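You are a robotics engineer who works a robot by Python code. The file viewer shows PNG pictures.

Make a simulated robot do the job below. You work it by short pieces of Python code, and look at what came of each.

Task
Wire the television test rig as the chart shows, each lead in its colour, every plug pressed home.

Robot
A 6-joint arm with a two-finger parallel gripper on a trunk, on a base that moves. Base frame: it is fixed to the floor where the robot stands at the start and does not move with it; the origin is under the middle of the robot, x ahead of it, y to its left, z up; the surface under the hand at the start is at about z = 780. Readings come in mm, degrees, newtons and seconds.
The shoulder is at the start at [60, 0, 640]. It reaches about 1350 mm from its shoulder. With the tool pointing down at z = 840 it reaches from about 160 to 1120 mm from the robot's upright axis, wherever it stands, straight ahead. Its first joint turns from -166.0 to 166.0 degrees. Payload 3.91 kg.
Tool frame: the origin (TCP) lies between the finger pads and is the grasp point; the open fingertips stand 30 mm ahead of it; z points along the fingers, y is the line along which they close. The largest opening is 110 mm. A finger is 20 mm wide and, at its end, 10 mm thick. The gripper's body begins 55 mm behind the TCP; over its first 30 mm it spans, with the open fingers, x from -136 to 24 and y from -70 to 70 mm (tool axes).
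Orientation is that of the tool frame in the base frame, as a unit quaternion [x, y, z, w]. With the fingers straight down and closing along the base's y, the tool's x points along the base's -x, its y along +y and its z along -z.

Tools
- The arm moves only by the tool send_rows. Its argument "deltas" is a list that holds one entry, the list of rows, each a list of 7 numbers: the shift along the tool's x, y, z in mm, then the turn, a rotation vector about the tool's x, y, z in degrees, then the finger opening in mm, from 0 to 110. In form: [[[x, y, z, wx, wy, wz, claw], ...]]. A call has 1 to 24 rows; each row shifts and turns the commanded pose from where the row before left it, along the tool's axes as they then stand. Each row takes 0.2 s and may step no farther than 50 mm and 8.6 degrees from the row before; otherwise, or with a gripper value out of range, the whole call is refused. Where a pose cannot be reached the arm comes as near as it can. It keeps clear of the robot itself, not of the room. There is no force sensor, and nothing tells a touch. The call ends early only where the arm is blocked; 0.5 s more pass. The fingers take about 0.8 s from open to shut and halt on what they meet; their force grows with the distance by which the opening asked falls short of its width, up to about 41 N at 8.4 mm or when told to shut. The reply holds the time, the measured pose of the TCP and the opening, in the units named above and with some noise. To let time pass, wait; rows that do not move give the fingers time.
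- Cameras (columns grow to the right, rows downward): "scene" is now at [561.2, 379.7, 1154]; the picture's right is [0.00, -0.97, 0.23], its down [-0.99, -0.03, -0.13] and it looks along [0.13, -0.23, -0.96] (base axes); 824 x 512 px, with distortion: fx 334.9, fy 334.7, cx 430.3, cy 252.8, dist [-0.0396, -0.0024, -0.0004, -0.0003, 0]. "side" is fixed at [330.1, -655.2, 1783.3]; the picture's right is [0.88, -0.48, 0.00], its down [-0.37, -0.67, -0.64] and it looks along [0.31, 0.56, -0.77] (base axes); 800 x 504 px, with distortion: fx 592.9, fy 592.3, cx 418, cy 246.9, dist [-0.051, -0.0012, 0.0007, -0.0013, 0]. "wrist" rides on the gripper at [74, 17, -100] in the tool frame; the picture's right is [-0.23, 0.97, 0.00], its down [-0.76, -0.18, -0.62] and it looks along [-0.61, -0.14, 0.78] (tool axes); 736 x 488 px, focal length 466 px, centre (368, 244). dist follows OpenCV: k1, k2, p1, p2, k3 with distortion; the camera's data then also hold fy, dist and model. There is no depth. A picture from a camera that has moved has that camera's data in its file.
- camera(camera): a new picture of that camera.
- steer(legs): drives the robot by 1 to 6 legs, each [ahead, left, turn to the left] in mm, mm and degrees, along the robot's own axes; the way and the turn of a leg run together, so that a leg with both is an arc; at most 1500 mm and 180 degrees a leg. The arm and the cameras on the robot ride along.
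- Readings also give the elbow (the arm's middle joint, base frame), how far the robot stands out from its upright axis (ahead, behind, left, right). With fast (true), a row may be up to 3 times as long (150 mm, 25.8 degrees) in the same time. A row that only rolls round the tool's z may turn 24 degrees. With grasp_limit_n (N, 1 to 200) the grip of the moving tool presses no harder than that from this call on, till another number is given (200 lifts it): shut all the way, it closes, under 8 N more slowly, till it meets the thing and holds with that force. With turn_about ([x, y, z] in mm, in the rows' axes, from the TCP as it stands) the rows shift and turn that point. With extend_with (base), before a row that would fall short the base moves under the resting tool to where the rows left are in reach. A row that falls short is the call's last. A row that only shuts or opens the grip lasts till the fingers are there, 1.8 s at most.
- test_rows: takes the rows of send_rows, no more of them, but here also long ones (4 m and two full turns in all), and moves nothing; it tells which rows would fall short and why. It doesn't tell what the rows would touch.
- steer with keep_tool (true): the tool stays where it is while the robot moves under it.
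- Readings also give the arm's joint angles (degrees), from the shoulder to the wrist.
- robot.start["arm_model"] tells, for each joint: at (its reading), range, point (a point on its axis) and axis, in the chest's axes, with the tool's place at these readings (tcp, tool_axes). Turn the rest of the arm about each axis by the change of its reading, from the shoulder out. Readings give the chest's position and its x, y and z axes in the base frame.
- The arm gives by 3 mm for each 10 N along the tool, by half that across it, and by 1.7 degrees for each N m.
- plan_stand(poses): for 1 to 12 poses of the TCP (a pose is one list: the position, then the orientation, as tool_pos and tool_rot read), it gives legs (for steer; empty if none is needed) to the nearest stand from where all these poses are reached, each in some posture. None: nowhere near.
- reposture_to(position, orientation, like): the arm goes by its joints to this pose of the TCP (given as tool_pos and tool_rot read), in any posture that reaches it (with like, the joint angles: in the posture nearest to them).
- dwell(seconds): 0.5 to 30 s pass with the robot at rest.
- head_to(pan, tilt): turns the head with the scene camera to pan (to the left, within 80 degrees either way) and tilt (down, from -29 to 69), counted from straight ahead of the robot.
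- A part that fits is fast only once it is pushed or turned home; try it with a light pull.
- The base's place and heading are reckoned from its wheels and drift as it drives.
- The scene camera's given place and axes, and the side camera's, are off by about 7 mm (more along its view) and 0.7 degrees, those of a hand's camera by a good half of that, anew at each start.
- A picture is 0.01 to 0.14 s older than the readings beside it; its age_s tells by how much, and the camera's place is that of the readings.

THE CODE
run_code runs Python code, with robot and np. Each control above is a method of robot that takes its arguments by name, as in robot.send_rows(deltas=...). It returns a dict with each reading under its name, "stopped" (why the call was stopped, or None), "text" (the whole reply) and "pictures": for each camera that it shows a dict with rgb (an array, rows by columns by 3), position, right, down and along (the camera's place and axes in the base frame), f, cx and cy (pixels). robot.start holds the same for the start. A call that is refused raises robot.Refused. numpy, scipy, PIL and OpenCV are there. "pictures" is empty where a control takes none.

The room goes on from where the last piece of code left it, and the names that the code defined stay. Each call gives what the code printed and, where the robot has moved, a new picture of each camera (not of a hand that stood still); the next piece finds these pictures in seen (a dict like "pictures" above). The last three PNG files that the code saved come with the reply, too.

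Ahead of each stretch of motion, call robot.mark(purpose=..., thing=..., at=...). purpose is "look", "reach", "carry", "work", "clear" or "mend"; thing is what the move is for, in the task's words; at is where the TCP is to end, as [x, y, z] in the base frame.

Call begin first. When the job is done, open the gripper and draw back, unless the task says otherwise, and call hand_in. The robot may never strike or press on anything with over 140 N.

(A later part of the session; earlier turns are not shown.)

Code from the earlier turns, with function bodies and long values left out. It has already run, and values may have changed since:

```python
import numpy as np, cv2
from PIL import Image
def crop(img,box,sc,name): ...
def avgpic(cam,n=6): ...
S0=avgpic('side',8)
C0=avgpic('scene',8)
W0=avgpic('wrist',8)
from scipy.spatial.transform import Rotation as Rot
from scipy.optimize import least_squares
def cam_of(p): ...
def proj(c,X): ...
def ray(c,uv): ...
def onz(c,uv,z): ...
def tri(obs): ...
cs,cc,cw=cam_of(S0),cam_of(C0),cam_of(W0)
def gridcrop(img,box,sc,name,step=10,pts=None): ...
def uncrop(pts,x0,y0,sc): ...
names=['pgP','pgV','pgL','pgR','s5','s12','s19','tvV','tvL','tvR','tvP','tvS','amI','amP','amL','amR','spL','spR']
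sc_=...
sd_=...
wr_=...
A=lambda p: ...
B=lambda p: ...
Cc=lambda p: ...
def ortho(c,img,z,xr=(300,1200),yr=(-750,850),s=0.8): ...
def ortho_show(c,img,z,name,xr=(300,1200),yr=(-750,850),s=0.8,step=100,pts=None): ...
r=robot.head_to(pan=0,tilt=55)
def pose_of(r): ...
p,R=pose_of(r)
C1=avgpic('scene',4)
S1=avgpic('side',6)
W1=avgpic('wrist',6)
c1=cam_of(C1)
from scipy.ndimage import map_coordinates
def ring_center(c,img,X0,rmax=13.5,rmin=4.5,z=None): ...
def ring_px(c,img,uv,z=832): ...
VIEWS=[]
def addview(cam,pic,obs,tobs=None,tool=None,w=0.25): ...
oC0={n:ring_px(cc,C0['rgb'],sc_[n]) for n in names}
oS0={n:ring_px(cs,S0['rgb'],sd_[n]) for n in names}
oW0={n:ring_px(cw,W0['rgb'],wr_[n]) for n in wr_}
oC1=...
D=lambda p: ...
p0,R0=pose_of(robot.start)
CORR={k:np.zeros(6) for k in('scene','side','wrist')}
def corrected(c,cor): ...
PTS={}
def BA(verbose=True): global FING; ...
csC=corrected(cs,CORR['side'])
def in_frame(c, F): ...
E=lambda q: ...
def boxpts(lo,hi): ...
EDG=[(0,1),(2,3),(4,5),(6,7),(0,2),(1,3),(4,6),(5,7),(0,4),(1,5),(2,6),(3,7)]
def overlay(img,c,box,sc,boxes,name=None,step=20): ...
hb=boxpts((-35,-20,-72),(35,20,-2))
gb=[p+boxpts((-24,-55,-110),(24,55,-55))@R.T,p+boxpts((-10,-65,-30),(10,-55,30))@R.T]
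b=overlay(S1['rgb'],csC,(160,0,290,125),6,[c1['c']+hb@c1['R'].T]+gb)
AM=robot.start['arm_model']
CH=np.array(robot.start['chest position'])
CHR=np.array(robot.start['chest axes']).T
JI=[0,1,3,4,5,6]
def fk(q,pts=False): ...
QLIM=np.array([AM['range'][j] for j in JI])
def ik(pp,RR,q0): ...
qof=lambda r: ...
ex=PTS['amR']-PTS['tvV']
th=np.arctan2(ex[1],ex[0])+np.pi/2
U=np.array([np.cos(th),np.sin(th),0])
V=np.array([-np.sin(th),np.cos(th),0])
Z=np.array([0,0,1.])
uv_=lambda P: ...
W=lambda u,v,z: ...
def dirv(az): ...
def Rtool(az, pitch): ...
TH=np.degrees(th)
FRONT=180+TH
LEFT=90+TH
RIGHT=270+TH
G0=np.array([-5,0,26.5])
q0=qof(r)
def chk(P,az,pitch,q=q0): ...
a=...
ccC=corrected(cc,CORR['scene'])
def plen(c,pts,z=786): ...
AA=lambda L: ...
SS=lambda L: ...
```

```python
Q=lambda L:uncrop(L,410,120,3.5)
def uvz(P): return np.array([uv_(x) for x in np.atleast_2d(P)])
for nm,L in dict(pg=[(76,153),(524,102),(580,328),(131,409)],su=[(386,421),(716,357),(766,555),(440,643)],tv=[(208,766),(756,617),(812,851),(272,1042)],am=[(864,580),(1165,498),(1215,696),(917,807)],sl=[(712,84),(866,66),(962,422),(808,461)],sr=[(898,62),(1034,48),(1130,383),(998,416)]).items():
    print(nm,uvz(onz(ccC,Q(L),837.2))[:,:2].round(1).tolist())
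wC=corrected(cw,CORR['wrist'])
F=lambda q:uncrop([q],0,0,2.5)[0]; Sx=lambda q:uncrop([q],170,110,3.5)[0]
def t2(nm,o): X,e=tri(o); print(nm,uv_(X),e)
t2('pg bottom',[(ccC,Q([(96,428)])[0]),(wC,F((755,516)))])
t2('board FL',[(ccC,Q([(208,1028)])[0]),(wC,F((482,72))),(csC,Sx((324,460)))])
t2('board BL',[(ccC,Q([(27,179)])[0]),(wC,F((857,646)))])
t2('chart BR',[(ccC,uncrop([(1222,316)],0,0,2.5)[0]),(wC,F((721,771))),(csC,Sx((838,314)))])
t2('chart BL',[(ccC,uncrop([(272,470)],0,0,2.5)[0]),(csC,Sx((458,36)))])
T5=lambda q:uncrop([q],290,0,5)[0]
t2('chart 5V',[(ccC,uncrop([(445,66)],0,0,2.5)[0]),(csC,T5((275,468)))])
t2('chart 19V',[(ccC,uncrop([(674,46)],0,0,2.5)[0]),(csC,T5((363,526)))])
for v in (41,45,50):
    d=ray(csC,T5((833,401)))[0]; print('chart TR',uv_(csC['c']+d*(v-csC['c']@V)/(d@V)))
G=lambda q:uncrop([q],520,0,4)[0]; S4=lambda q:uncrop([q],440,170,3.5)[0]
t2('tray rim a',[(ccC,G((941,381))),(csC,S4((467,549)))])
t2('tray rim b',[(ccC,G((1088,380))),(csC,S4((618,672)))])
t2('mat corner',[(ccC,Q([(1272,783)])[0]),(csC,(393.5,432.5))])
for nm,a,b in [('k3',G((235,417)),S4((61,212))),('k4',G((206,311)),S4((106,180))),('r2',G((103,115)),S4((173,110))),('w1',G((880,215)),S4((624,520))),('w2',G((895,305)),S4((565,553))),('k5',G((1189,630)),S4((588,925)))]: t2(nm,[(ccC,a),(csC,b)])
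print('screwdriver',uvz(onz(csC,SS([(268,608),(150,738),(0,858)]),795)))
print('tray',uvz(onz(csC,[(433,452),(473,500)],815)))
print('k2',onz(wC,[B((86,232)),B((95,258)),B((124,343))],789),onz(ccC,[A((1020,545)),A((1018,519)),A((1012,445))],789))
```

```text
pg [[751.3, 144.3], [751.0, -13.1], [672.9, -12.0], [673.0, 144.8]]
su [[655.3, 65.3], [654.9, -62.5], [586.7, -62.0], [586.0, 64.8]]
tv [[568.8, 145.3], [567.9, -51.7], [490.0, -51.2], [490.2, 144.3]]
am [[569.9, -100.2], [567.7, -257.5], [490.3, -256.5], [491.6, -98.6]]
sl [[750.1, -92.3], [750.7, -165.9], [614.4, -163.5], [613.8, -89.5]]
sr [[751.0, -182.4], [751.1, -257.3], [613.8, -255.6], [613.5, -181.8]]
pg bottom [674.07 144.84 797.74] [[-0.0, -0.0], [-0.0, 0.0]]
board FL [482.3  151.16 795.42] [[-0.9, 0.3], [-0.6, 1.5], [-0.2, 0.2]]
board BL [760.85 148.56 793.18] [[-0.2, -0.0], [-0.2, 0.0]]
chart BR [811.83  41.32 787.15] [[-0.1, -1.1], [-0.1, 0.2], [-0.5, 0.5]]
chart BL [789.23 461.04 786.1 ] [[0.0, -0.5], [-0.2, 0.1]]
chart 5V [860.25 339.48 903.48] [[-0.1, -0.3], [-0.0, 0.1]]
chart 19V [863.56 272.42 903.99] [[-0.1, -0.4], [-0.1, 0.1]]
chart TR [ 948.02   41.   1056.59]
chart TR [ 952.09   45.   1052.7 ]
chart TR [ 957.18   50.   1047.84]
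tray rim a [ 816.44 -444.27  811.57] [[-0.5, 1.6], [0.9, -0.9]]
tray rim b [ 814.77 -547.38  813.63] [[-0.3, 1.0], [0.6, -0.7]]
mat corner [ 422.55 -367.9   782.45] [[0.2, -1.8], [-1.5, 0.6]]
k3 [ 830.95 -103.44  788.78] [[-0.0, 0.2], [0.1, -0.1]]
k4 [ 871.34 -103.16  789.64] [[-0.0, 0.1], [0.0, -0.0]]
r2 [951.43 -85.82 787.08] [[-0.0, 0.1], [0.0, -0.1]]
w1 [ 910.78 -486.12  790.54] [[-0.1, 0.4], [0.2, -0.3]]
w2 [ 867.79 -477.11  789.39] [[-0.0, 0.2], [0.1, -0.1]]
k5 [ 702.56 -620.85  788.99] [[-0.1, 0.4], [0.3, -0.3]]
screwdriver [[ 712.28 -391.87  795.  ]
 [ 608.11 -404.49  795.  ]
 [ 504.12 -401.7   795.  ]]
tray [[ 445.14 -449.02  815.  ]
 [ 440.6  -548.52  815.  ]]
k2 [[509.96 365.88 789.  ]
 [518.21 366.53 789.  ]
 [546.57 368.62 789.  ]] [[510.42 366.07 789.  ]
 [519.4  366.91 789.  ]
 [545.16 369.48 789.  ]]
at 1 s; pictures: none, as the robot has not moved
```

```python
from scipy.interpolate import PchipInterpolator, CubicSpline
ZT=783.0; ZB=837.2
ENV={'table':((405,-698,700),(1034,600,ZT)),'board':((481,-265,700),(761,152,795)),'pg':((672,-13,700),(752,145,ZB)),'su':((586,-63,700),(656,66,ZB)),'tv':((490,-52,700),(569,146,ZB)),
 'am':((490,-258,700),(570,-98,ZB)),'sl':((613,-166,700),(751,-89,ZB+2)),'sr':((613,-258,700),(751,-181,ZB+2)),'tray':((438,-552,700),(820,-442,815)),'screw':((500,-418,700),(716,-383,814)),'wall':((1034,-2000,0),(1200,2000,2500)),'shelf':((830,-2000,1190),(1200,2000,2500))}
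def sdf_box(P,lo,hi):
    lo=np.array(lo,float);hi=np.array(hi,float); d=np.abs(P-(lo+hi)/2)-(hi-lo)/2
    return np.linalg.norm(np.maximum(d,0),axis=1)+np.minimum(d.max(1),0)
MUV=np.array([U,V,Z])
PLUGGED=[]
def env_d(P):
    Pu=P@MUV.T; out={k:sdf_box(Pu,*b) for k,b in ENV.items()}
    o=np.array([811.8,41.3,785]); e2=np.array([-22.6,419.7,0]); e2/=np.linalg.norm(e2); hn=np.array([e2[1],-e2[0],0]); e3=hn*np.sin(np.radians(27))+Z*np.cos(np.radians(27)); e1=np.cross(e2,e3)
    out['chart']=sdf_box((Pu-o)@np.array([e1,e2,e3]).T,(0,0,0),(60,421,310))
    for n in PLUGGED:
        s=uv_(PTS[n]); out['plug_'+n]=sdf_box(Pu,(s[0]-8,s[1]-8,800),(s[0]+8,s[1]+8,ZB+42))
    return out
def boxsurf(lo,hi,st=10):
    ax=[np.linspace(a,b,max(2,int(np.ceil((b-a)/st))+1)) for a,b in zip(lo,hi)]
    P=np.array(np.meshgrid(*ax,indexing='ij')).reshape(3,-1).T
    return P[np.any(np.isclose(P,lo)|np.isclose(P,hi),1)]
HEADT=(R.T@(c1['c']-p),R.T@c1['R'])
def hand_parts(w):
    f=np.vstack([boxsurf((-10,w/2,5),(10,w/2+10,30),5),boxsurf((-10,w/2,-55),(10,w/2+16,5),6)])
    an=np.linspace(0,6.28,16)
    return dict(finger=np.vstack([f,f*[1,-1,1]]),body=boxsurf((-24,-66,-110),(24,66,-55)),flange=np.array([[rr*np.cos(a),rr*np.sin(a),z] for a in an for z,rr in((-110,42),(-150,45),(-180,62),(-205,68),(-240,60))]),
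      wcam=boxsurf((30,-3,-130),(96,40,-88)),head=HEADT[0]+boxsurf((-33,-19,-76),(33,19,-15))@HEADT[1].T,bracket=boxsurf((-115,-15,-150),(-30,15,-120)))
def clear(pp,RR,w):
    o={}
    for k,P in hand_parts(w).items():
        d=env_d(pp+P@RR.T)
        for n in d: o[(k,n)]=d[n].min()
    return o
CT=np.array([-10,0,30.])   # low fingertip corner: the point that paths are written for
def azpitch(RR):
    y=RR[:,1]; d=np.cross(y,-Z); d/=np.linalg.norm(d)
    return np.degrees(np.arctan2(d[1],d[0]))%360,np.degrees(np.arctan2(RR[:,2]@d,-RR[2,2]))
LAST=r
def now():
    return pose_of(LAST)
def plan(wps,n=None,ref=CT,vmax=44,rmax=7.8,start=None,ease=0.25):
    # wps: (point of ref, az, pitch, opening)
    pp,RR=start or now(); az,pt=azpitch(RR); az+=360*round((wps[0][1]-az)/360) if False else 0
    az=AZ0+((az-AZ0+180)%360-180)
    K=np.array([np.r_[pp+RR@ref,az,pt,WCMD]]+[np.r_[a,b,c,d] for a,b,c,d in wps],float)
    seg=np.maximum(np.linalg.norm(np.diff(K[:,:3],axis=0),axis=1)/vmax,np.hypot(np.diff(K[:,3]),np.diff(K[:,4]))/rmax)+1e-3
    s=np.r_[0,np.cumsum(seg)]; f=PchipInterpolator(s,K) if len(K)>2 else (lambda t:K[0]+np.outer(np.atleast_1d(t)/s[-1],K[1]-K[0]))
    r0=Rot.from_matrix(Rtool(az,pt).T@RR).as_rotvec()
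    def pose(t):
        k=np.atleast_2d(f(t))[0]; Rm=Rtool(k[3],k[4])@Rot.from_rotvec(r0*max(0,1-t/s[1])).as_matrix(); return k[:3]-Rm@ref,Rm,k[5]
    ts=np.linspace(0,s[-1],300); ps=[pose(t) for t in ts]
    c=np.r_[0,np.cumsum([max(np.linalg.norm(b[0]-a[0])/vmax,np.degrees(np.linalg.norm(cv2.Rodrigues(a[1].T@b[1])[0]))/rmax)+1e-9 for a,b in zip(ps,ps[1:])])]
    N=n or max(2,int(np.ceil(c[-1]/(1-ease))))
    x=np.linspace(0,1,400); vv=np.minimum(1,np.minimum(x,1-x)/ease+.02); cum=np.cumsum(vv); cum=(cum-cum[0])/(cum[-1]-cum[0])
    tt=np.interp(np.interp(np.arange(1,N+1)/N,x,cum)*c[-1],c,ts)
    poses=[pose(t) for t in tt]; rows=[]; a=(pp,RR)
    for b in poses:
        rows.append([float(v) for v in np.r_[a[1].T@(b[0]-a[0]),np.degrees(cv2.Rodrigues(a[1].T@b[1])[0].ravel()),np.clip(b[2],0,110)]]); a=b
    return dict(rows=rows,poses=poses,az=K[-1,3])
AZ0=180.; WCMD=110.
def check(pl,lim=25,q=None,test=True):
    q=qof(LAST) if q is None else q; Qs=[]; mn={}
    for i,(pp,RR,w) in enumerate(pl['poses']):
        q,e=ik(pp,RR,q); Qs.append(q)
        if e>.5: print('IK err',i,e)
        o=clear(pp,RR,w); J=fk(q,True)[2]
        d=env_d(np.linspace(J[3],J[4],12))
        for n in d: o[('forearm',n)]=d[n].min()-65
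        for k,v in o.items():
            if v<mn.get(k,(1e9,))[0]: mn[k]=(round(v,1),i)
    Qs=np.array(Qs); rw=np.array(pl['rows'])
    print('rows',len(rw),'max step',np.linalg.norm(rw[:,:3],axis=1).max().round(1),np.linalg.norm(rw[:,3:6],axis=1).max().round(1),'qmin',Qs.min(0).round(),'qmax',Qs.max(0).round(),'dq',np.abs(np.diff(Qs,axis=0)).max(0).round() if len(Qs)>1 else 0,'OK' if np.all((Qs>=QLIM[:,0])&(Qs<=QLIM[:,1])) else 'LIMIT')
    print('  near:',{k:v for k,v in sorted(mn.items(),key=lambda kv:kv[1]) if v[0]<lim})
    if test and len(rw)<=24:
        t=robot.test_rows(deltas=[pl['rows']]); print('  test:',t['text'][:400])
    pl['q']=Qs[-1]
def go(pl,**kw):
    global LAST,AZ0,WCMD
    rows=pl['rows']
    for i in range(0,len(rows),24):
        LAST=robot.send_rows(deltas=[rows[i:i+24]],**kw)
        if LAST['stopped']: print('STOPPED',LAST['stopped'],LAST['text']); break
    AZ0=pl['az']; WCMD=rows[-1][6]
    pp,RR=now(); e=pl['poses'][-1]
    print('t',LAST['t'],'pos',pp,'err',pp-e[0],'rot err',np.degrees(cv2.Rodrigues(RR@e[1].T)[0].ravel()),'w',LAST['width'],'q',qof(LAST))
    return LAST
def endp(pl): return [float(v) for v in pl['poses'][-1][0]]
Fk2=np.array([519,366.7,790]); az=184.5; b=37
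Cg=Fk2-19.5*dirv(az); Cg[2]=ZT+1.5
pl=plan([(Cg+np.array([0,0,55]),az,b,34)]); check(pl)
print({k:round(v,1) for k,v in clear(Cg-Rtool(az,b)@CT,Rtool(az,b),30).items() if v<40})
```

```text
rows 9 max step 39.6 5.5 qmin [-46.  -3.  90.   1.  94.  26.] qmax [-32.  15.  98.  16. 101.  46.] dq [3. 3. 2. 3. 1. 3.] OK
  near: {}
  test: every row is in reach
{('finger', 'table'): np.float64(1.5), ('body', 'pg'): np.float64(32.5), ('head', 'table'): np.float64(9.3)}
at 1 s; pictures: scene, wrist, side
```

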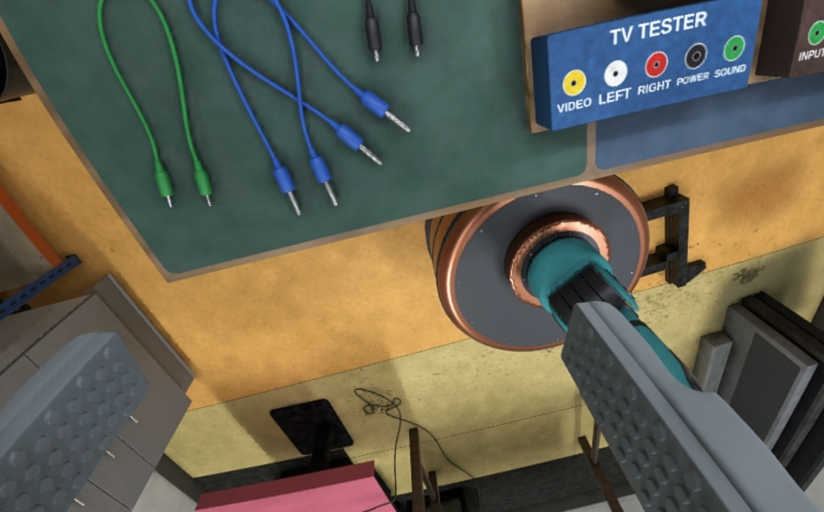

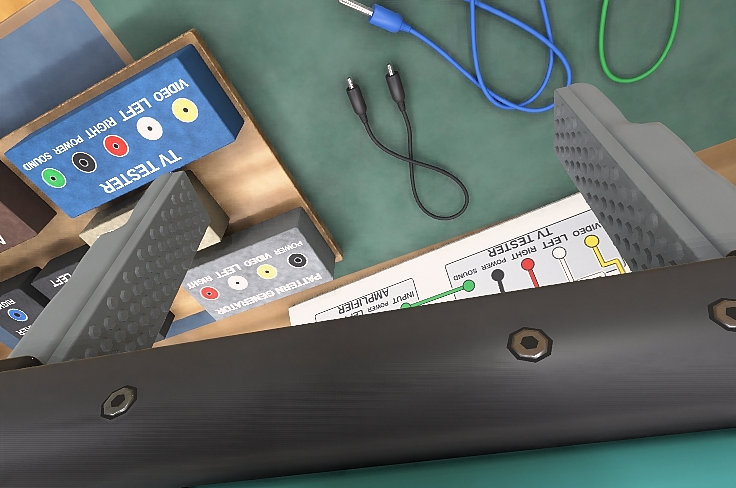

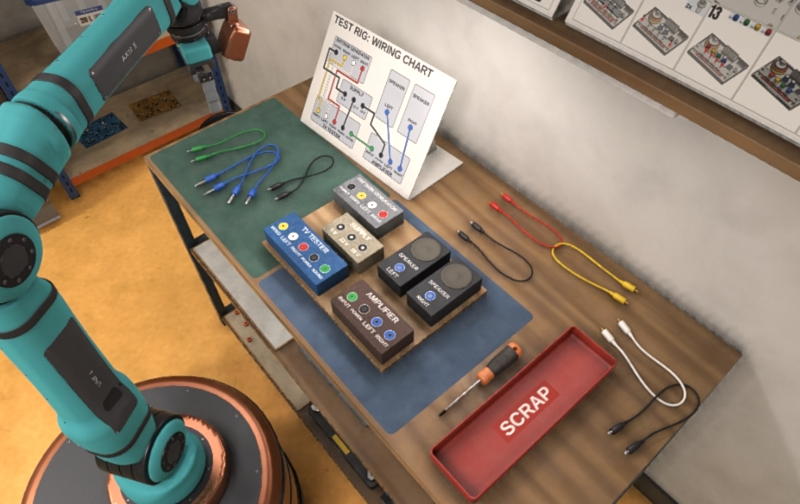

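```python
b=35
pl=plan([(Cg+np.array([0,0,55]),az,b,36)],n=11); check(pl,test=False)
robot.mark(purpose="reach",thing="black lead, first plug",at=endp(pl))
go(pl)
```

```text
rows 11 max step 32.3 4.2 qmin [-46.  -3.  89.   1.  94.  26.] qmax [-32.  14.  98.  16.  99.  46.] dq [2. 3. 2. 2. 1. 3.] OK
  near: {}
t 5.4 pos [544.9 369.5 870.3] err [-2.53  0.56  0.49] rot err [ 0.04  0.06 -0.19] w 36.1 q [-32.3  13.5  98.8  15.7  99.   25.9]
at 5 s; pictures: scene, wrist, side
```

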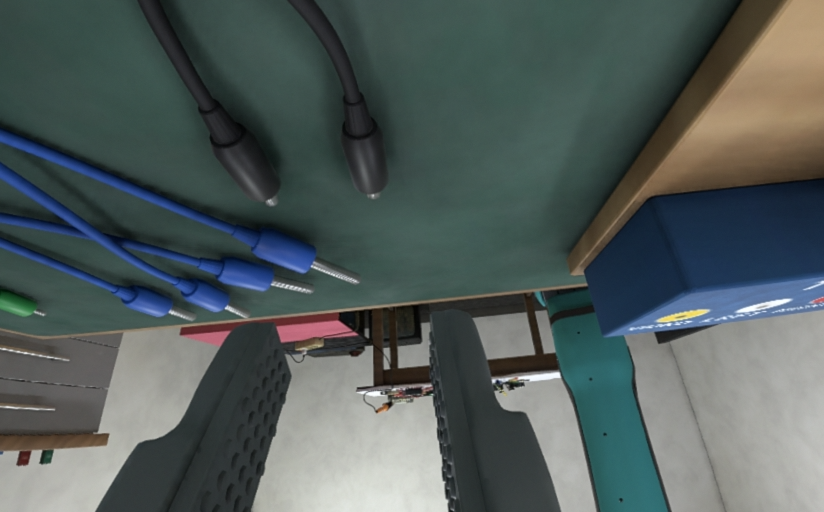

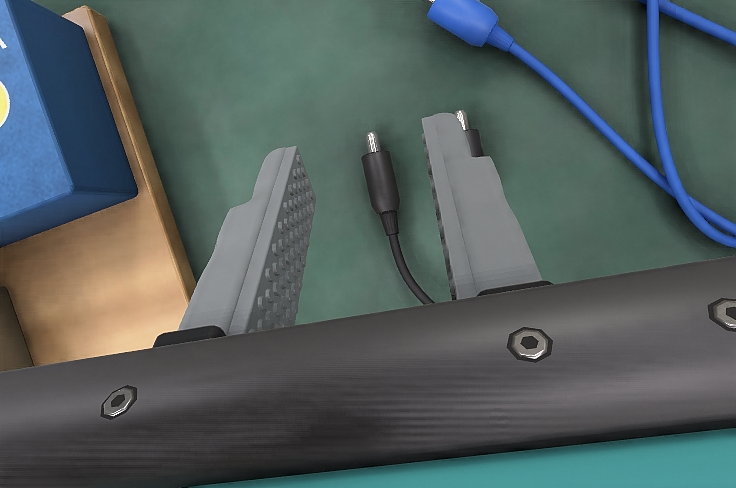

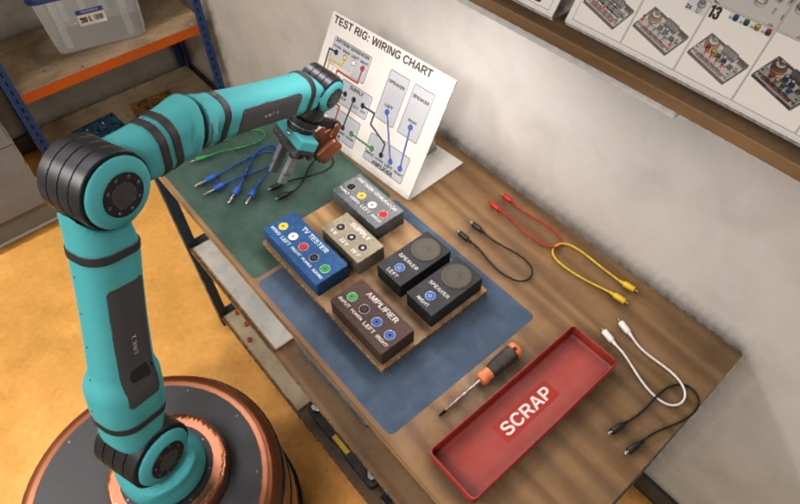

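```python
W2=avgpic('wrist',4); C2=avgpic('scene',4); S2=avgpic('side',4)
pp,RR=now()
for P in (W2,C2,seen['wrist'],seen['scene']):
    c=cam_of(P); print(RR.T@(c['c']-pp))
print(R0.T@(cw['c']-p0),HEADT[0])
camC=lambda P,k:corrected(cam_of(P),CORR[k])
pts=[PTS[k] for k in('k1','k2','b1','b2','b3','b4','g2','tvV','tvL')]+[pp+RR@np.array([sx*FING[0],sy*(18+FING[1]),FING[2]]) for sx in(-1,1) for sy in(-1,1)]
gridcrop(W2['rgb'],(260,90,520,260),5,'a.png',20,proj(camC(W2,'wrist'),pts))
gridcrop(C2['rgb'],(170,80,480,400),3.5,'b.png',20,proj(camC(C2,'scene'),pts))
overlay(S2['rgb'],csC,(240,60,370,200),7,[pp+boxpts((30,-3,-130),(96,40,-88))@RR.T,pp+(HEADT[0]+boxpts((-33,-19,-76),(33,19,-15))@HEADT[1].T)@RR.T],'c.png')
```

```text
[ 74.61  18.66 -98.99]
[-57.57  -8.26 -32.1 ]
[ 74.61  18.66 -98.99]
[-57.57  -8.26 -32.1 ]
[  74.2    16.2  -101.02] [-56.84  -9.73 -32.48]
at 5 s; pictures: a.png, b.png, c.png
```

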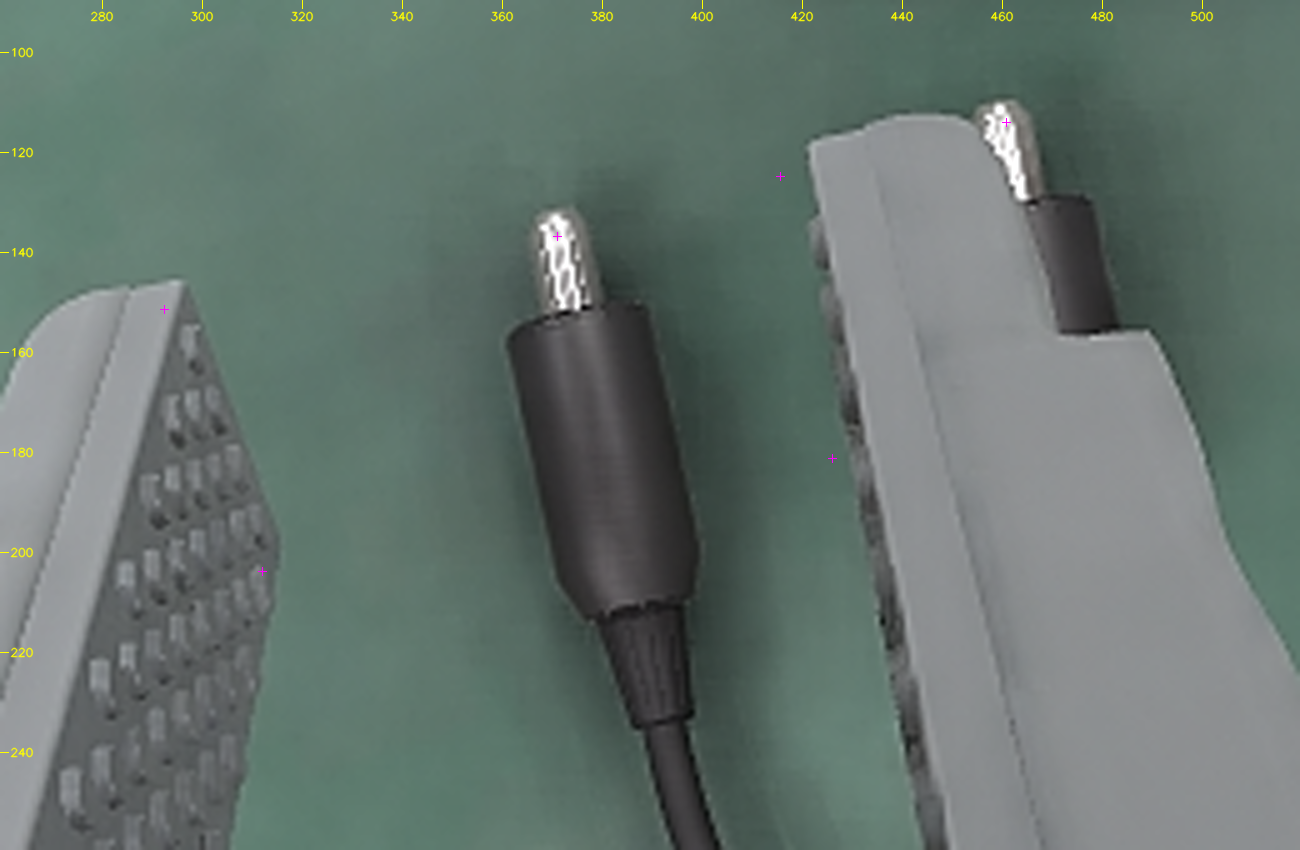

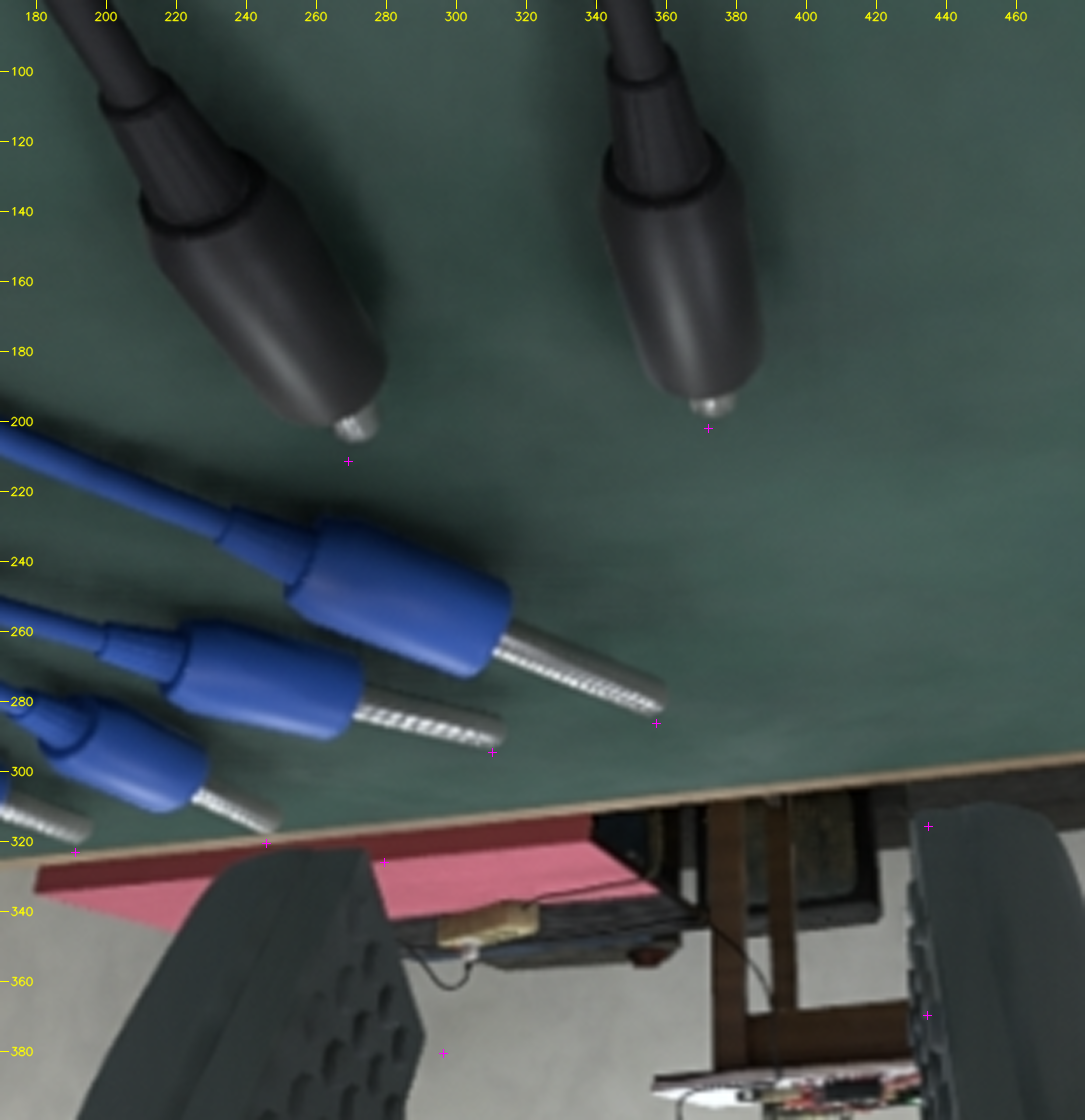

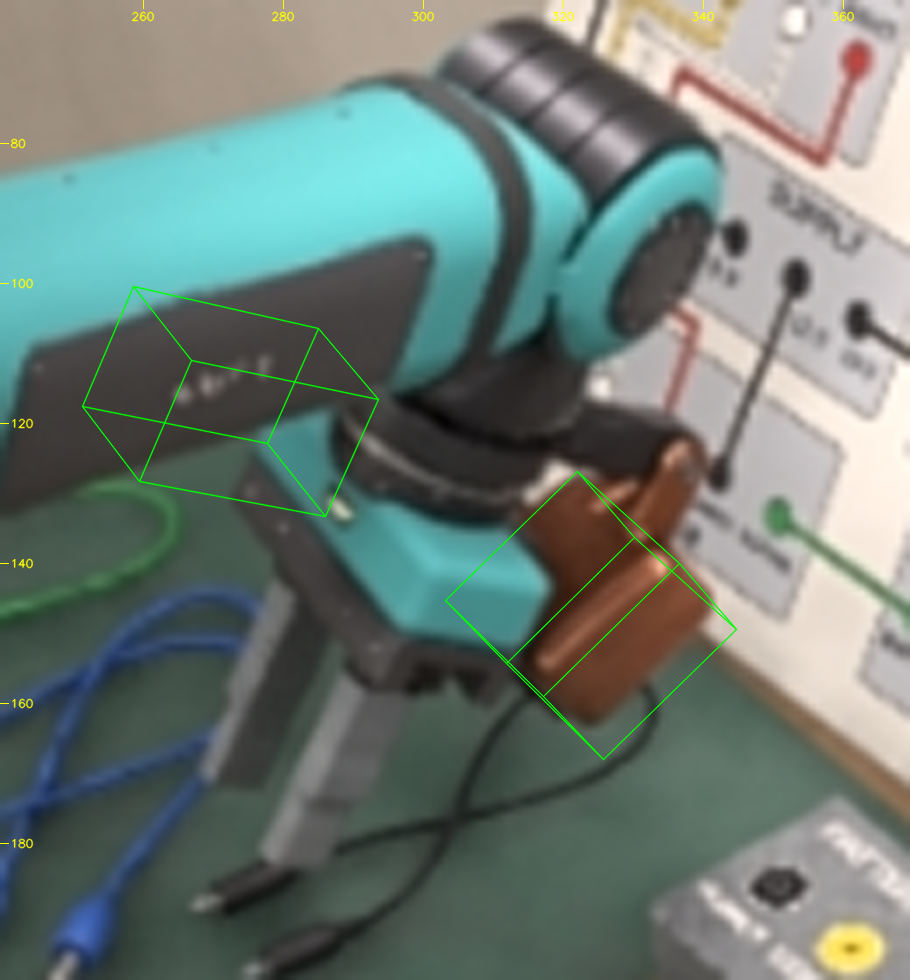

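```python
print(LAST['text']); print(LAST['pictures'].keys())
for k in ('wrist','scene'):
    if k in LAST['pictures']:
        c=cam_of(LAST['pictures'][k]); print(k,c['c'],RR.T@(c['c']-pp),LAST['pictures'][k]['age_s'])
print(cam_of(W2)['c'],cam_of(C2)['c'])
print(RR.T@cam_of(W2)['R']); print(R0.T@cw['R'])
print('rot diff',np.degrees(cv2.Rodrigues((RR.T@cam_of(W2)['R'])@(R0.T@cw['R']).T)[0].ravel()))
print('wanted',pl['poses'][-1][0])
r2=robot.dwell(seconds=0.5); print(r2['text'])
p2,R2=pose_of(r2); Wd=robot.camera(camera='wrist')['pictures']['wrist']; c=cam_of(Wd); print(c['c'],R2.T@(c['c']-p2))
```

```text
t: 5.4
tool_pos: [544.9, 369.5, 870.3]
tool_rot: [-0.036, 0.953, -0.011, -0.301]
width: 36.1
joint angles: [-32.3, 13.5, 0.0, 98.8, 15.7, 99.0, 25.9]
elbow: [216.4, 100.4, 1206.2]
joints allow a turn about the tool's z of: [140.0, -190.0]
robot x, y, heading: [-0.2, 4.6, 0.1]
stands out: [730.0, 305.0, 439.0, 305.0]
chest position: [61.2, 0.9, 640.6]
chest axes: [[1.0, 0.0, -0.0035], [0.0, 1.0, -0.0016], [0.0035, 0.0016, 1.0]]
head pan, tilt: [-5.4, 29.6]
dict_keys([])
[539.3 387.7 994.2] [610.9 366.2 863.5]
[[-0.23 -0.76 -0.61]
 [ 0.97 -0.18 -0.14]
 [ 0.   -0.62  0.78]]
[[-0.23 -0.76 -0.61]
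 [ 0.97 -0.18 -0.14]
 [-0.   -0.62  0.78]]
rot diff [ 0.4   0.09 -0.  ]
wanted [547.43 368.94 869.81]
t: 5.9
tool_pos: [545.0, 369.5, 870.2]
tool_rot: [-0.038, 0.953, -0.013, -0.301]
width: 36.1
joint angles: [-32.3, 13.5, 0.0, 98.8, 15.7, 99.0, 25.9]
elbow: [216.4, 100.4, 1206.2]
robot x, y, heading: [-0.2, 4.6, 0.1]
stands out: [731.0, 305.0, 439.0, 305.0]
chest position: [61.3, 1.0, 640.6]
chest axes: [[1.0, 0.0, -0.0035], [0.0, 1.0, -0.0017], [0.0035, 0.0017, 1.0]]
head pan, tilt: [-5.4, 29.6]
[539.4 387.7 994. ] [ 74.51  18.36 -99.  ]
at 6 s; pictures: scene, wrist, side
```

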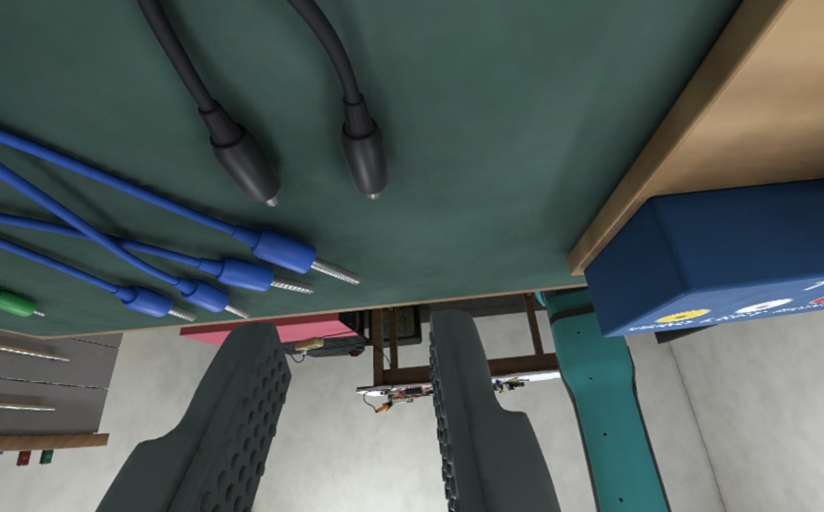

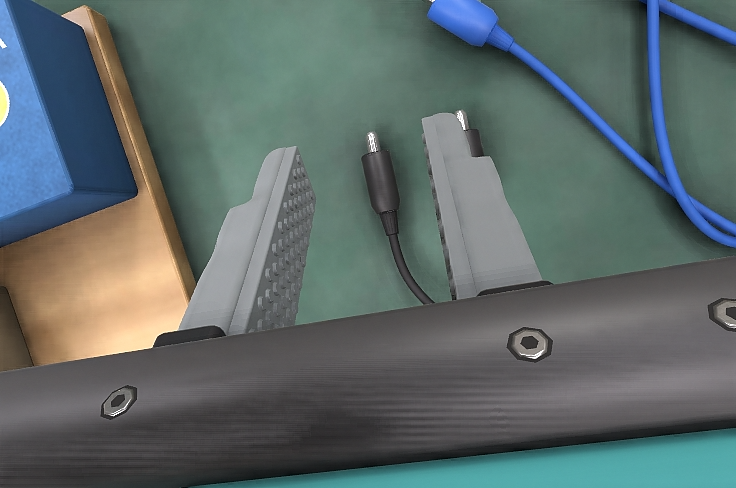

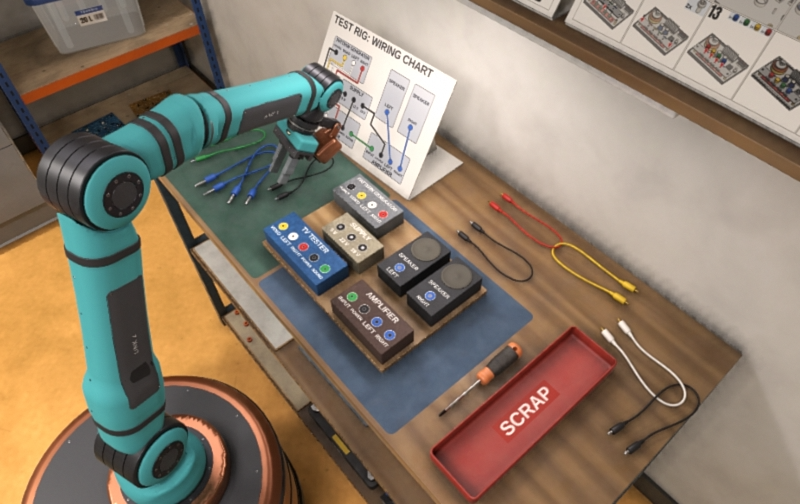

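```python
def rel(a,b): return a['R'].T@(b['c']-a['c']),np.degrees(cv2.Rodrigues(a['R'].T@b['R'])[0].ravel())
print(rel(cam_of(W1),cam_of(C1))); print(rel(cam_of(W2),cam_of(C2))); print(rel(cam_of(seen['wrist']),cam_of(seen['scene'])))
al=np.array([-0.6064,-0.1411,0.7825]); al/=np.linalg.norm(al); rt=np.array([al[1],-al[0],0]); rt/=np.linalg.norm(rt)
RTW=np.array([rt,np.cross(al,rt),al]).T; TTW=np.array([74.4,17.3,-100.]); print(RTW)
def tool_from(Wp):
    c=cam_of(Wp); Rm=c['R']@RTW.T; return c['c']-Rm@TTW,Rm
a,b_=tool_from(W0); print(a,np.degrees(cv2.Rodrigues(b_@Rtool(180,0).T)[0].ravel()))
cp,cR=a.copy(),b_.copy()
for rw in pl['rows']:
    cp=cp+cR@np.array(rw[:3]); cR=cR@Rot.from_rotvec(np.radians(rw[3:6])).as_matrix()
a2,b2=tool_from(seen['wrist']); print('cam-based',a2,'integrated',cp,np.degrees(cv2.Rodrigues(b2@cR.T)[0].ravel()),'reading',p2)
```

```text
(array([  4.12,  61.75, 136.66]), array([ -6.42, -92.48, 138.36]))
(array([  3.92,  63.71, 136.37]), array([ -6.27, -92.42, 138.33]))
(array([  4.04,  63.75, 136.24]), array([ -6.27, -92.41, 138.33]))
[[-0.23 -0.76 -0.61]
 [ 0.97 -0.18 -0.14]
 [ 0.   -0.62  0.78]]
[ 439.9   401.08 1116.7 ] [-0.01  0.    0.01]
cam-based [544.23 370.45 869.45] integrated [548.11 369.05 871.3 ] [-0.34  0.15 -0.07] reading [545.  369.5 870.2]
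at 6 s; pictures: none, as the robot has not moved
```

```python
def compose(T,c): d=dict(c); d['R']=T[1]@c['R']; d['c']=T[0]+T[1]@c['c']; return d
def rv(Rm): return np.degrees(cv2.Rodrigues(np.ascontiguousarray(Rm))[0].ravel())
def Rv(v): return cv2.Rodrigues(np.radians(np.array(v,float)))[0]
def meanpose(L):
    return np.mean([a for a,_ in L],0),Rot.from_matrix([b for _,b in L]).mean().as_matrix()
WN=dict(cw); WN['R']=RTW; WN['c']=TTW
def intool(c,T): d=dict(c); d['R']=T[1].T@c['R']; d['c']=T[1].T@(c['c']-T[0]); return d
hs=[intool(cam_of(Cp),meanpose([T,tool_from(Wp)])) for Cp,Wp,T in((C1,W1,(p,R)),(C2,W2,(pp,RR)))]
HN=dict(c1); HN['c'],HN['R']=meanpose([(h['c'],h['R']) for h in hs]); print(HN['c'])
def tool_est(T,Wp,Cp,hn=None):
    hn=hn or HN; c=cam_of(Cp); Rm=c['R']@hn['R'].T
    return meanpose([T,tool_from(Wp),(c['c']-Rm@hn['c'],Rm)])
ST=[]
def addst(T,ow,oh,fw={},fh={},w=None): ST.append(dict(T=T,obs=dict(wrist=ow,scene=oh),fing=dict(wrist=fw,scene=fh),w=w))
addst(tool_est((p,R),W1,C1),oW0,oC1,VIEWS[4]['tobs'],VIEWS[3]['tobs'],110.)
a5=lambda q:uncrop([q],260,90,5)[0]; b5=lambda q:uncrop([q],170,80,3.5)[0]
addst(tool_est((pp,RR),W2,C2),dict(k2=a5((553,206)),k1=a5((998,99)),bFL=(95.5,6.5)),dict(k2=b5((714,404)),k1=b5((362,429)),b4=b5((664,700)),b3=b5((503,733)),b2=b5((279,823)),b1=b5((90,829)),tvV=(684,316.5),tvL=(762,306.5)),
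  {(1,-1):a5((185,281)),(-1,-1):a5((280,545)),(1,1):a5((808,143))},{(-1,1):b5((365,850)),(1,1):b5((425,1035)),(-1,-1):b5((908,812))},36.1)
del ST[1]['obs']['wrist']['bFL']
FREE=[dict(c=cc,obs=oC0,shared='scene'),dict(c=cs,obs=oS0,shared=None)]
CAL=dict(wrist=CORR['wrist'].copy(),scene=CORR['scene'].copy()); FREEC=[np.zeros(6),CORR['side'].copy()]
def movep(T,e): return T[0]+e[:3],Rv(e[3:])@T[1]
def BA2(verbose=True,showpts=()):
    global FING,WT,HT,csC
    allobs=[s['obs'][k] for s in ST for k in('wrist','scene')]+[f['obs'] for f in FREE]
    pn=sorted({n for o in allobs for n in o}); pn=[n for n in pn if sum(n in o for o in allobs)>=2 and n in PTS]
    ns=len(ST); o0=30+6*ns
    x0=np.r_[CAL['wrist'],CAL['scene'],FREEC[0],FREEC[1],FING,837,0,0,np.concatenate([s.get('e',np.zeros(6)) for s in ST]),np.concatenate([PTS[n] for n in pn])]
    def res(x,det=False):
        P=dict(zip(pn,x[o0:].reshape(-1,3))); hx,dw,zt=x[24:27]; dd=[]
        sg=np.array([4,4,7,.5,.5,.5]); out=[x[:6]/sg/.7,x[6:12]/sg,x[12:18]/np.array([1.2,1.2,1.2,.25,.25,.25]),x[18:24]/sg,[(hx-10)/.5,dw/.6,(zt-30)/.4,x[28]/.002,x[29]/.002]]
        out.append([(P[n][2]-x[27]-x[28]*(P[n][0]-600)-x[29]*(P[n][1]-70))/.1 for n in names if n in P])
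        def ob(c,o,tag,w=.25):
            nn=[n for n in o if n in P]
            if nn:
                r=proj(c,[P[n] for n in nn])-np.array([o[n] for n in nn]); out.append((r/np.array([w if n in names else 1. for n in nn])[:,None]).ravel()); dd.append((tag,round(np.sqrt((r**2).mean()),2),nn[np.abs(r).max(1).argmax()],np.abs(r).max().round(1)))
        ct=dict(wrist=corrected(WN,x[:6]),scene=corrected(HN,x[6:12]))
        ob(corrected(corrected(cc,x[6:12]),x[12:18]),FREE[0]['obs'],'C0',.2); ob(corrected(cs,x[18:24]),FREE[1]['obs'],'S',.2)
        for j,s in enumerate(ST):
            e=x[30+6*j:36+6*j]; out.append(e/np.array([.8,.8,.8,.15,.15,.15])); T=movep(s['T'],e); dd.append(('st',j,e))
            for k in ct:
                ob(compose(T,ct[k]),s['obs'][k],(j,k),s.get('sig',.3 if j==0 else .5))
                if s['fing'][k]:
                    r=proj(ct[k],[[sx*hx,sy*(s['w']/2+dw),zt] for sx,sy in s['fing'][k]])-np.array(list(s['fing'][k].values())); out.append(r.ravel()/.8); dd.append((j,k,'fing',r.ravel().round(1)))
        return dd if det else np.concatenate([np.ravel(o) for o in out])
    o=least_squares(res,x0,loss='soft_l1',f_scale=2.5); x=o.x
    CAL['wrist'],CAL['scene'],FREEC[0],FREEC[1]=x[:24].reshape(4,6).copy(); FING=x[24:27].copy()
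    for j,s in enumerate(ST): s['e']=x[30+6*j:36+6*j].copy()
    PTS.update(dict(zip(pn,x[o0:].reshape(-1,3).copy())))
    WT=corrected(WN,CAL['wrist']); HT=corrected(HN,CAL['scene']); csC=corrected(cs,FREEC[1])
    sd=np.sqrt(np.diag(np.linalg.inv(o.jac.T@o.jac)))
    print('wrist',x[:6],sd[:6]); print('head',x[6:12],sd[6:12]); print('side',x[18:24]); print('fing',FING,'plane',x[27].round(2),x[28:30]*1000,sd[27].round(2),'cost',round(o.cost,1))
    if verbose:
        for d in res(x,True): print(*d)
    for n in showpts: print(n,PTS[n])
BA2(showpts=['k1','k2','b1','b2','b3','b4','s5','tvV'])
```

```text
[-57.16  -9.08 -32.26]
wrist [ 1.88  4.34  7.5   0.08 -0.44  0.08] [0.3  0.48 0.57 0.16 0.1  0.1 ]
head [ 3.74 -4.18 -3.28 -0.08 -0.04  0.36] [0.24 0.35 0.43 0.17 0.11 0.09]
side [-0.58 -0.59 -0.98 -0.03  0.09  0.27]
fing [ 9.51  0.6  29.9 ] plane 835.46 [-0.91  0.42] 1.0 cost 23.7
C0 0.09 k1 0.4
S 0.19 k1 0.7
st 0 [-0.49 -0.21 -0.17 -0.02 -0.03  0.  ]
(0, 'wrist') 0.15 k1 0.6
0 wrist fing [ 0.5  0.5 -0.4 -1.   0.2 -0.3 -0.4  0.3]
(0, 'scene') 0.23 b1 0.7
0 scene fing [ 0.4 -1.2 -0.3  0.1 -0.4 -0.5 -0.3 -0.1]
st 1 [ 0.69  0.45  0.91 -0.02  0.03  0.03]
(1, 'wrist') 0.26 k1 0.5
1 wrist fing [ 0.3  0.2  0.4 -0.1 -0.3  0.4]
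(1, 'scene') 0.39 tvL 1.0
1 scene fing [-0.4 -0.2 -0.   1.5  1.4  0.7]
k1 [504.8  402.71 786.9 ]
k2 [508.43 364.76 786.12]
b1 [353.2  501.85 786.72]
b2 [363.33 458.9  789.76]
b3 [407.23 405.41 787.1 ]
b4 [442.14 374.24 795.1 ]
s5 [594.54 166.85 835.51]
tvV [487.67 229.23 835.63]
at 6 s; pictures: none, as the robot has not moved
```

```python
DIM=dict(dc=dict(rp=2.75,lp=9.5,r=6.2,l1=21.5,r2=5.0,l2=26.,r3=4.,r4=2.8,l3=36.),
 jack=dict(rp=3.15,lp=30.,r=9.3,l1=23.,r2=7.5,l2=28.,r3=5.,r4=3.3,l3=39.),
 mini=dict(rp=1.75,lp=14.,r=7.3,l1=23.,r2=5.8,l2=28.,r3=4.8,r4=3.3,l3=39.),
 rca=dict(rp=1.6,lp=10.,r=8.,l1=21.,r2=6.5,l2=26.,r3=4.8,r4=3.3,l3=37.))
def segs(d):
    t=min(d['rp']*.5,1.5)
    return [(d['lp'],d['rp']-t,d['lp']-t,d['rp']),(d['lp']-t,d['rp'],0,d['rp']),(0,d['r'],-d['l1'],d['r']),(-d['l1'],d['r'],-d['l2'],d['r2']),(-d['l2'],d['r3'],-d['l3'],d['r4'])]
def basis(a):
    e1=np.cross(a,[0.01,1,0.02]) if abs(a[1])<.9 else np.cross(a,[0,0,1.]); e1/=np.linalg.norm(e1); return e1,np.cross(a,e1)
def pt3(F,a,d,cand,e):
    S=np.array(segs(d))[cand[:,0].astype(int)]; t=cand[:,1]; s=S[:,0]+(S[:,2]-S[:,0])*t; r=S[:,1]+(S[:,3]-S[:,1])*t
    e1=e[0]-a*(a@e[0]); e1/=np.linalg.norm(e1); e2=np.cross(a,e1)
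    return F+np.outer(s,a)+(r*np.cos(cand[:,2]))[:,None]*e1+(r*np.sin(cand[:,2]))[:,None]*e2
def contour(c,F,a,d,occ=()):
    e=basis(a); an=np.linspace(0,2*np.pi,72,endpoint=False); hulls=[];C=[];Nn=[]
    for i in range(5):
        u0=proj(c,pt3(F,a,d,np.c_[np.full(72,i),np.zeros(72),an],e)); u1=proj(c,pt3(F,a,d,np.c_[np.full(72,i),np.ones(72),an],e))
        pts=np.vstack([u0,u1]).astype(np.float32); idx=cv2.convexHull(pts,returnPoints=False).ravel(); hulls.append(pts[idx]); cen=pts.mean(0)
        acc=0
        for j,k in zip(idx,np.roll(idx,-1)):
            dv=pts[k]-pts[j]; L=np.linalg.norm(dv)
            if L<1e-6: continue
            n=np.array([dv[1],-dv[0]])/L; n*=np.sign(n@(pts[j]-cen))
            if j//72!=k//72:
                m=max(1,int(L/2.5))
                for t in (np.arange(m)+.5)/m: C.append((i,t if j<72 else 1-t,an[j%72])); Nn.append(n)
            else:
                acc+=L
                if acc>2: acc=0; C.append((i,j//72,an[j%72]+(((an[k%72]-an[j%72])+np.pi)%(2*np.pi)-np.pi)/2)); Nn.append(n)
    C=np.array(C);Nn=np.array(Nn); uv=proj(c,pt3(F,a,d,C,e)); keep=[]
    for q,n,cd in zip(uv,Nn,C):
        ok=all(cv2.pointPolygonTest(h,tuple(map(float,q+n*1.2)),True)<-.3 for h in hulls) and not(cd[0]==4 and cd[1]==1)
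        ok=ok and all(cv2.pointPolygonTest(h,tuple(map(float,q)),True)<-2.5 for h in occ)
        keep.append(ok)
    keep=np.array(keep); return C[keep],Nn[keep],e
def finger_hulls(c,w):
    H=[]
    for sy in(-1,1):
        for lo,hi in(((-10,w/2,3),(10,w/2+10,30)),((-10.5,w/2,-24),(10.5,w/2+15,6))):
            H.append(cv2.convexHull(proj(c,boxpts(lo,hi)*[1,sy,1]).astype(np.float32)))
    return H
def edges(img,uv,N,rng):
    t=np.arange(-rng-1,rng+1.01,.25); P=uv[:,None]+N[:,None]*t[None,:,None]; Tn=np.c_[N[:,1],-N[:,0]]
    f=img.astype(np.float32)
    S=sum(np.stack([map_coordinates(f[...,k],[P[...,1]+o*Tn[:,1:2],P[...,0]+o*Tn[:,0:1]],order=1,mode='nearest') for k in range(3)],-1) for o in(-1,0,1))/3
    D=S[:,4:]-S[:,:-4]; D=D-0.5*D.mean(-1,keepdims=True); g=np.linalg.norm(D,axis=-1); tt=t[2:-2]
    k=(g*np.exp(-.5*(tt/(rng*.9))**2)).argmax(1); off=[];wt=[]
    for gi,ki in zip(g,k):
        sl=slice(max(ki-4,0),ki+5); w=np.maximum(gi[sl]-.5*gi[ki],0)+1e-9; off.append((w*tt[sl]).sum()/w.sum()); wt.append(min(1,gi[ki]/10))
    return np.array(off),np.array(wt)
def fitplug(views,F,a,kind,free=(),rngs=(6,4,2.5,2),prior=None,show='fit.png',sc=5,quiet=False):
    # views: (camera,image,occluders)
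    d=dict(DIM[kind]); F=np.array(F,float); a=np.array(a,float)/np.linalg.norm(a); F0,a0=F.copy(),a.copy(); d0=dict(d)
    for rng in rngs:
        data=[]
        for c,img,occ in views:
            C,N,e=contour(c,F,a,d,occ); uv=proj(c,pt3(F,a,d,C,e))
            ins=(uv[:,0]>4)&(uv[:,1]>4)&(uv[:,0]<img.shape[1]-5)&(uv[:,1]<img.shape[0]-5); C,N,uv=C[ins],N[ins],uv[ins]
            if len(C)==0: continue
            off,wt=edges(img,uv,N,rng if c['K'][0,0]<550 else min(rng,2)); data.append((c,C,N,e,uv+N*off[:,None],wt))
        b1,b2=basis(a)
        def unpack(x):
            aa=a+x[3]*b1/50+x[4]*b2/50; dd=dict(d); dd.update({k:d[k]+v for k,v in zip(free,x[5:])}); return F+x[:3],aa/np.linalg.norm(aa),dd
        def res(x):
            F_,a_,d_=unpack(x); o=[(((proj(c,pt3(F_,a_,d_,C,e))-tg)*N).sum(1)*wt)/.5 for c,C,N,e,tg,wt in data]
            o.append((F_-F0)/8); o.append((a_-a0)/.3); o.append([(d_[k]-d0[k])/1. for k in free])
            if prior: o.append(prior(F_,a_))
            return np.concatenate(o)
        o=least_squares(res,np.zeros(5+len(free)),loss='cauchy',f_scale=max(1.2,rng/2),diff_step=None); F,a,d=unpack(o.x)
    if show:
        ims=[]
        for (c,img,occ) in views:
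            C,N,e=contour(c,F,a,d,occ); uv=proj(c,pt3(F,a,d,C,e)); allp=proj(c,[F+a*d['lp'],F-a*d['l3']]); cen=allp.mean(0); h=int(max(np.abs(np.vstack([uv,allp])-cen).max()+12,20)); s=min(10,520/(2*h))
            x0,y0=max(int(cen[0]-h),0),max(int(cen[1]-h),0); im=np.zeros((520,520,3),np.uint8); sub=img[y0:y0+2*h,x0:x0+2*h]
            if sub.size:
                sub=cv2.resize((255*(sub/255.)**.75).astype(np.uint8),None,fx=s,fy=s,interpolation=cv2.INTER_CUBIC)[:520,:520]; im[:sub.shape[0],:sub.shape[1]]=sub
            for q in (uv-[x0,y0]+.5)*s-.5: cv2.circle(im,(int(round(q[0])),int(round(q[1]))),1,(255,0,255),-1)
            ims.append(im)
        Image.fromarray(np.hstack(ims)).save(show)
    if not quiet: print('fit F',F,'axis',a.round(3),'n',[len(x[1]) for x in data],'med res px',(np.median(np.abs(o.fun))*.5).round(2),{k:round(d[k],2) for k in free})
    return F,a,d
T=movep(ST[1]['T'],ST[1]['e']); print(T[0],azpitch(T[1]))
vw=[(compose(T,WT),W2['rgb'],finger_hulls(WT,36)),(compose(T,HT),C2['rgb'],finger_hulls(HT,36))]
Fk,ak,d=fitplug(vw,PTS['k2']-9.5*dirv(184),dirv(184),'dc',free=('rp','lp','r','l1','r2','l2','r3','r4','l3'))
Fk1,ak1,d1=fitplug(vw+[(compose(movep(ST[0]['T'],ST[0]['e']),WT),W0['rgb'],[])],PTS['k1']-9.5*dirv(182),dirv(182),'dc',show='fit2.png')
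```

```text
[545.4  370.52 870.85] (np.float64(184.42562896130994), np.float64(35.07401292608116))
fit F [518.33 365.52 785.78] axis [-0.99 -0.11 -0.03] n [96, 102] med res px 0.14 {'rp': np.float64(0.9), 'lp': np.float64(9.21), 'r': np.float64(6.25), 'l1': np.float64(21.25), 'r2': np.float64(4.93), 'l2': np.float64(25.4), 'r3': np.float64(3.93), 'r4': np.float64(2.67), 'l3': np.float64(36.0)}
fit F [514.74 403.37 786.97] axis [-1.   -0.07 -0.04] n [20, 123, 45] med res px 0.24 {}
at 6 s; pictures: fit.png, fit2.png
```

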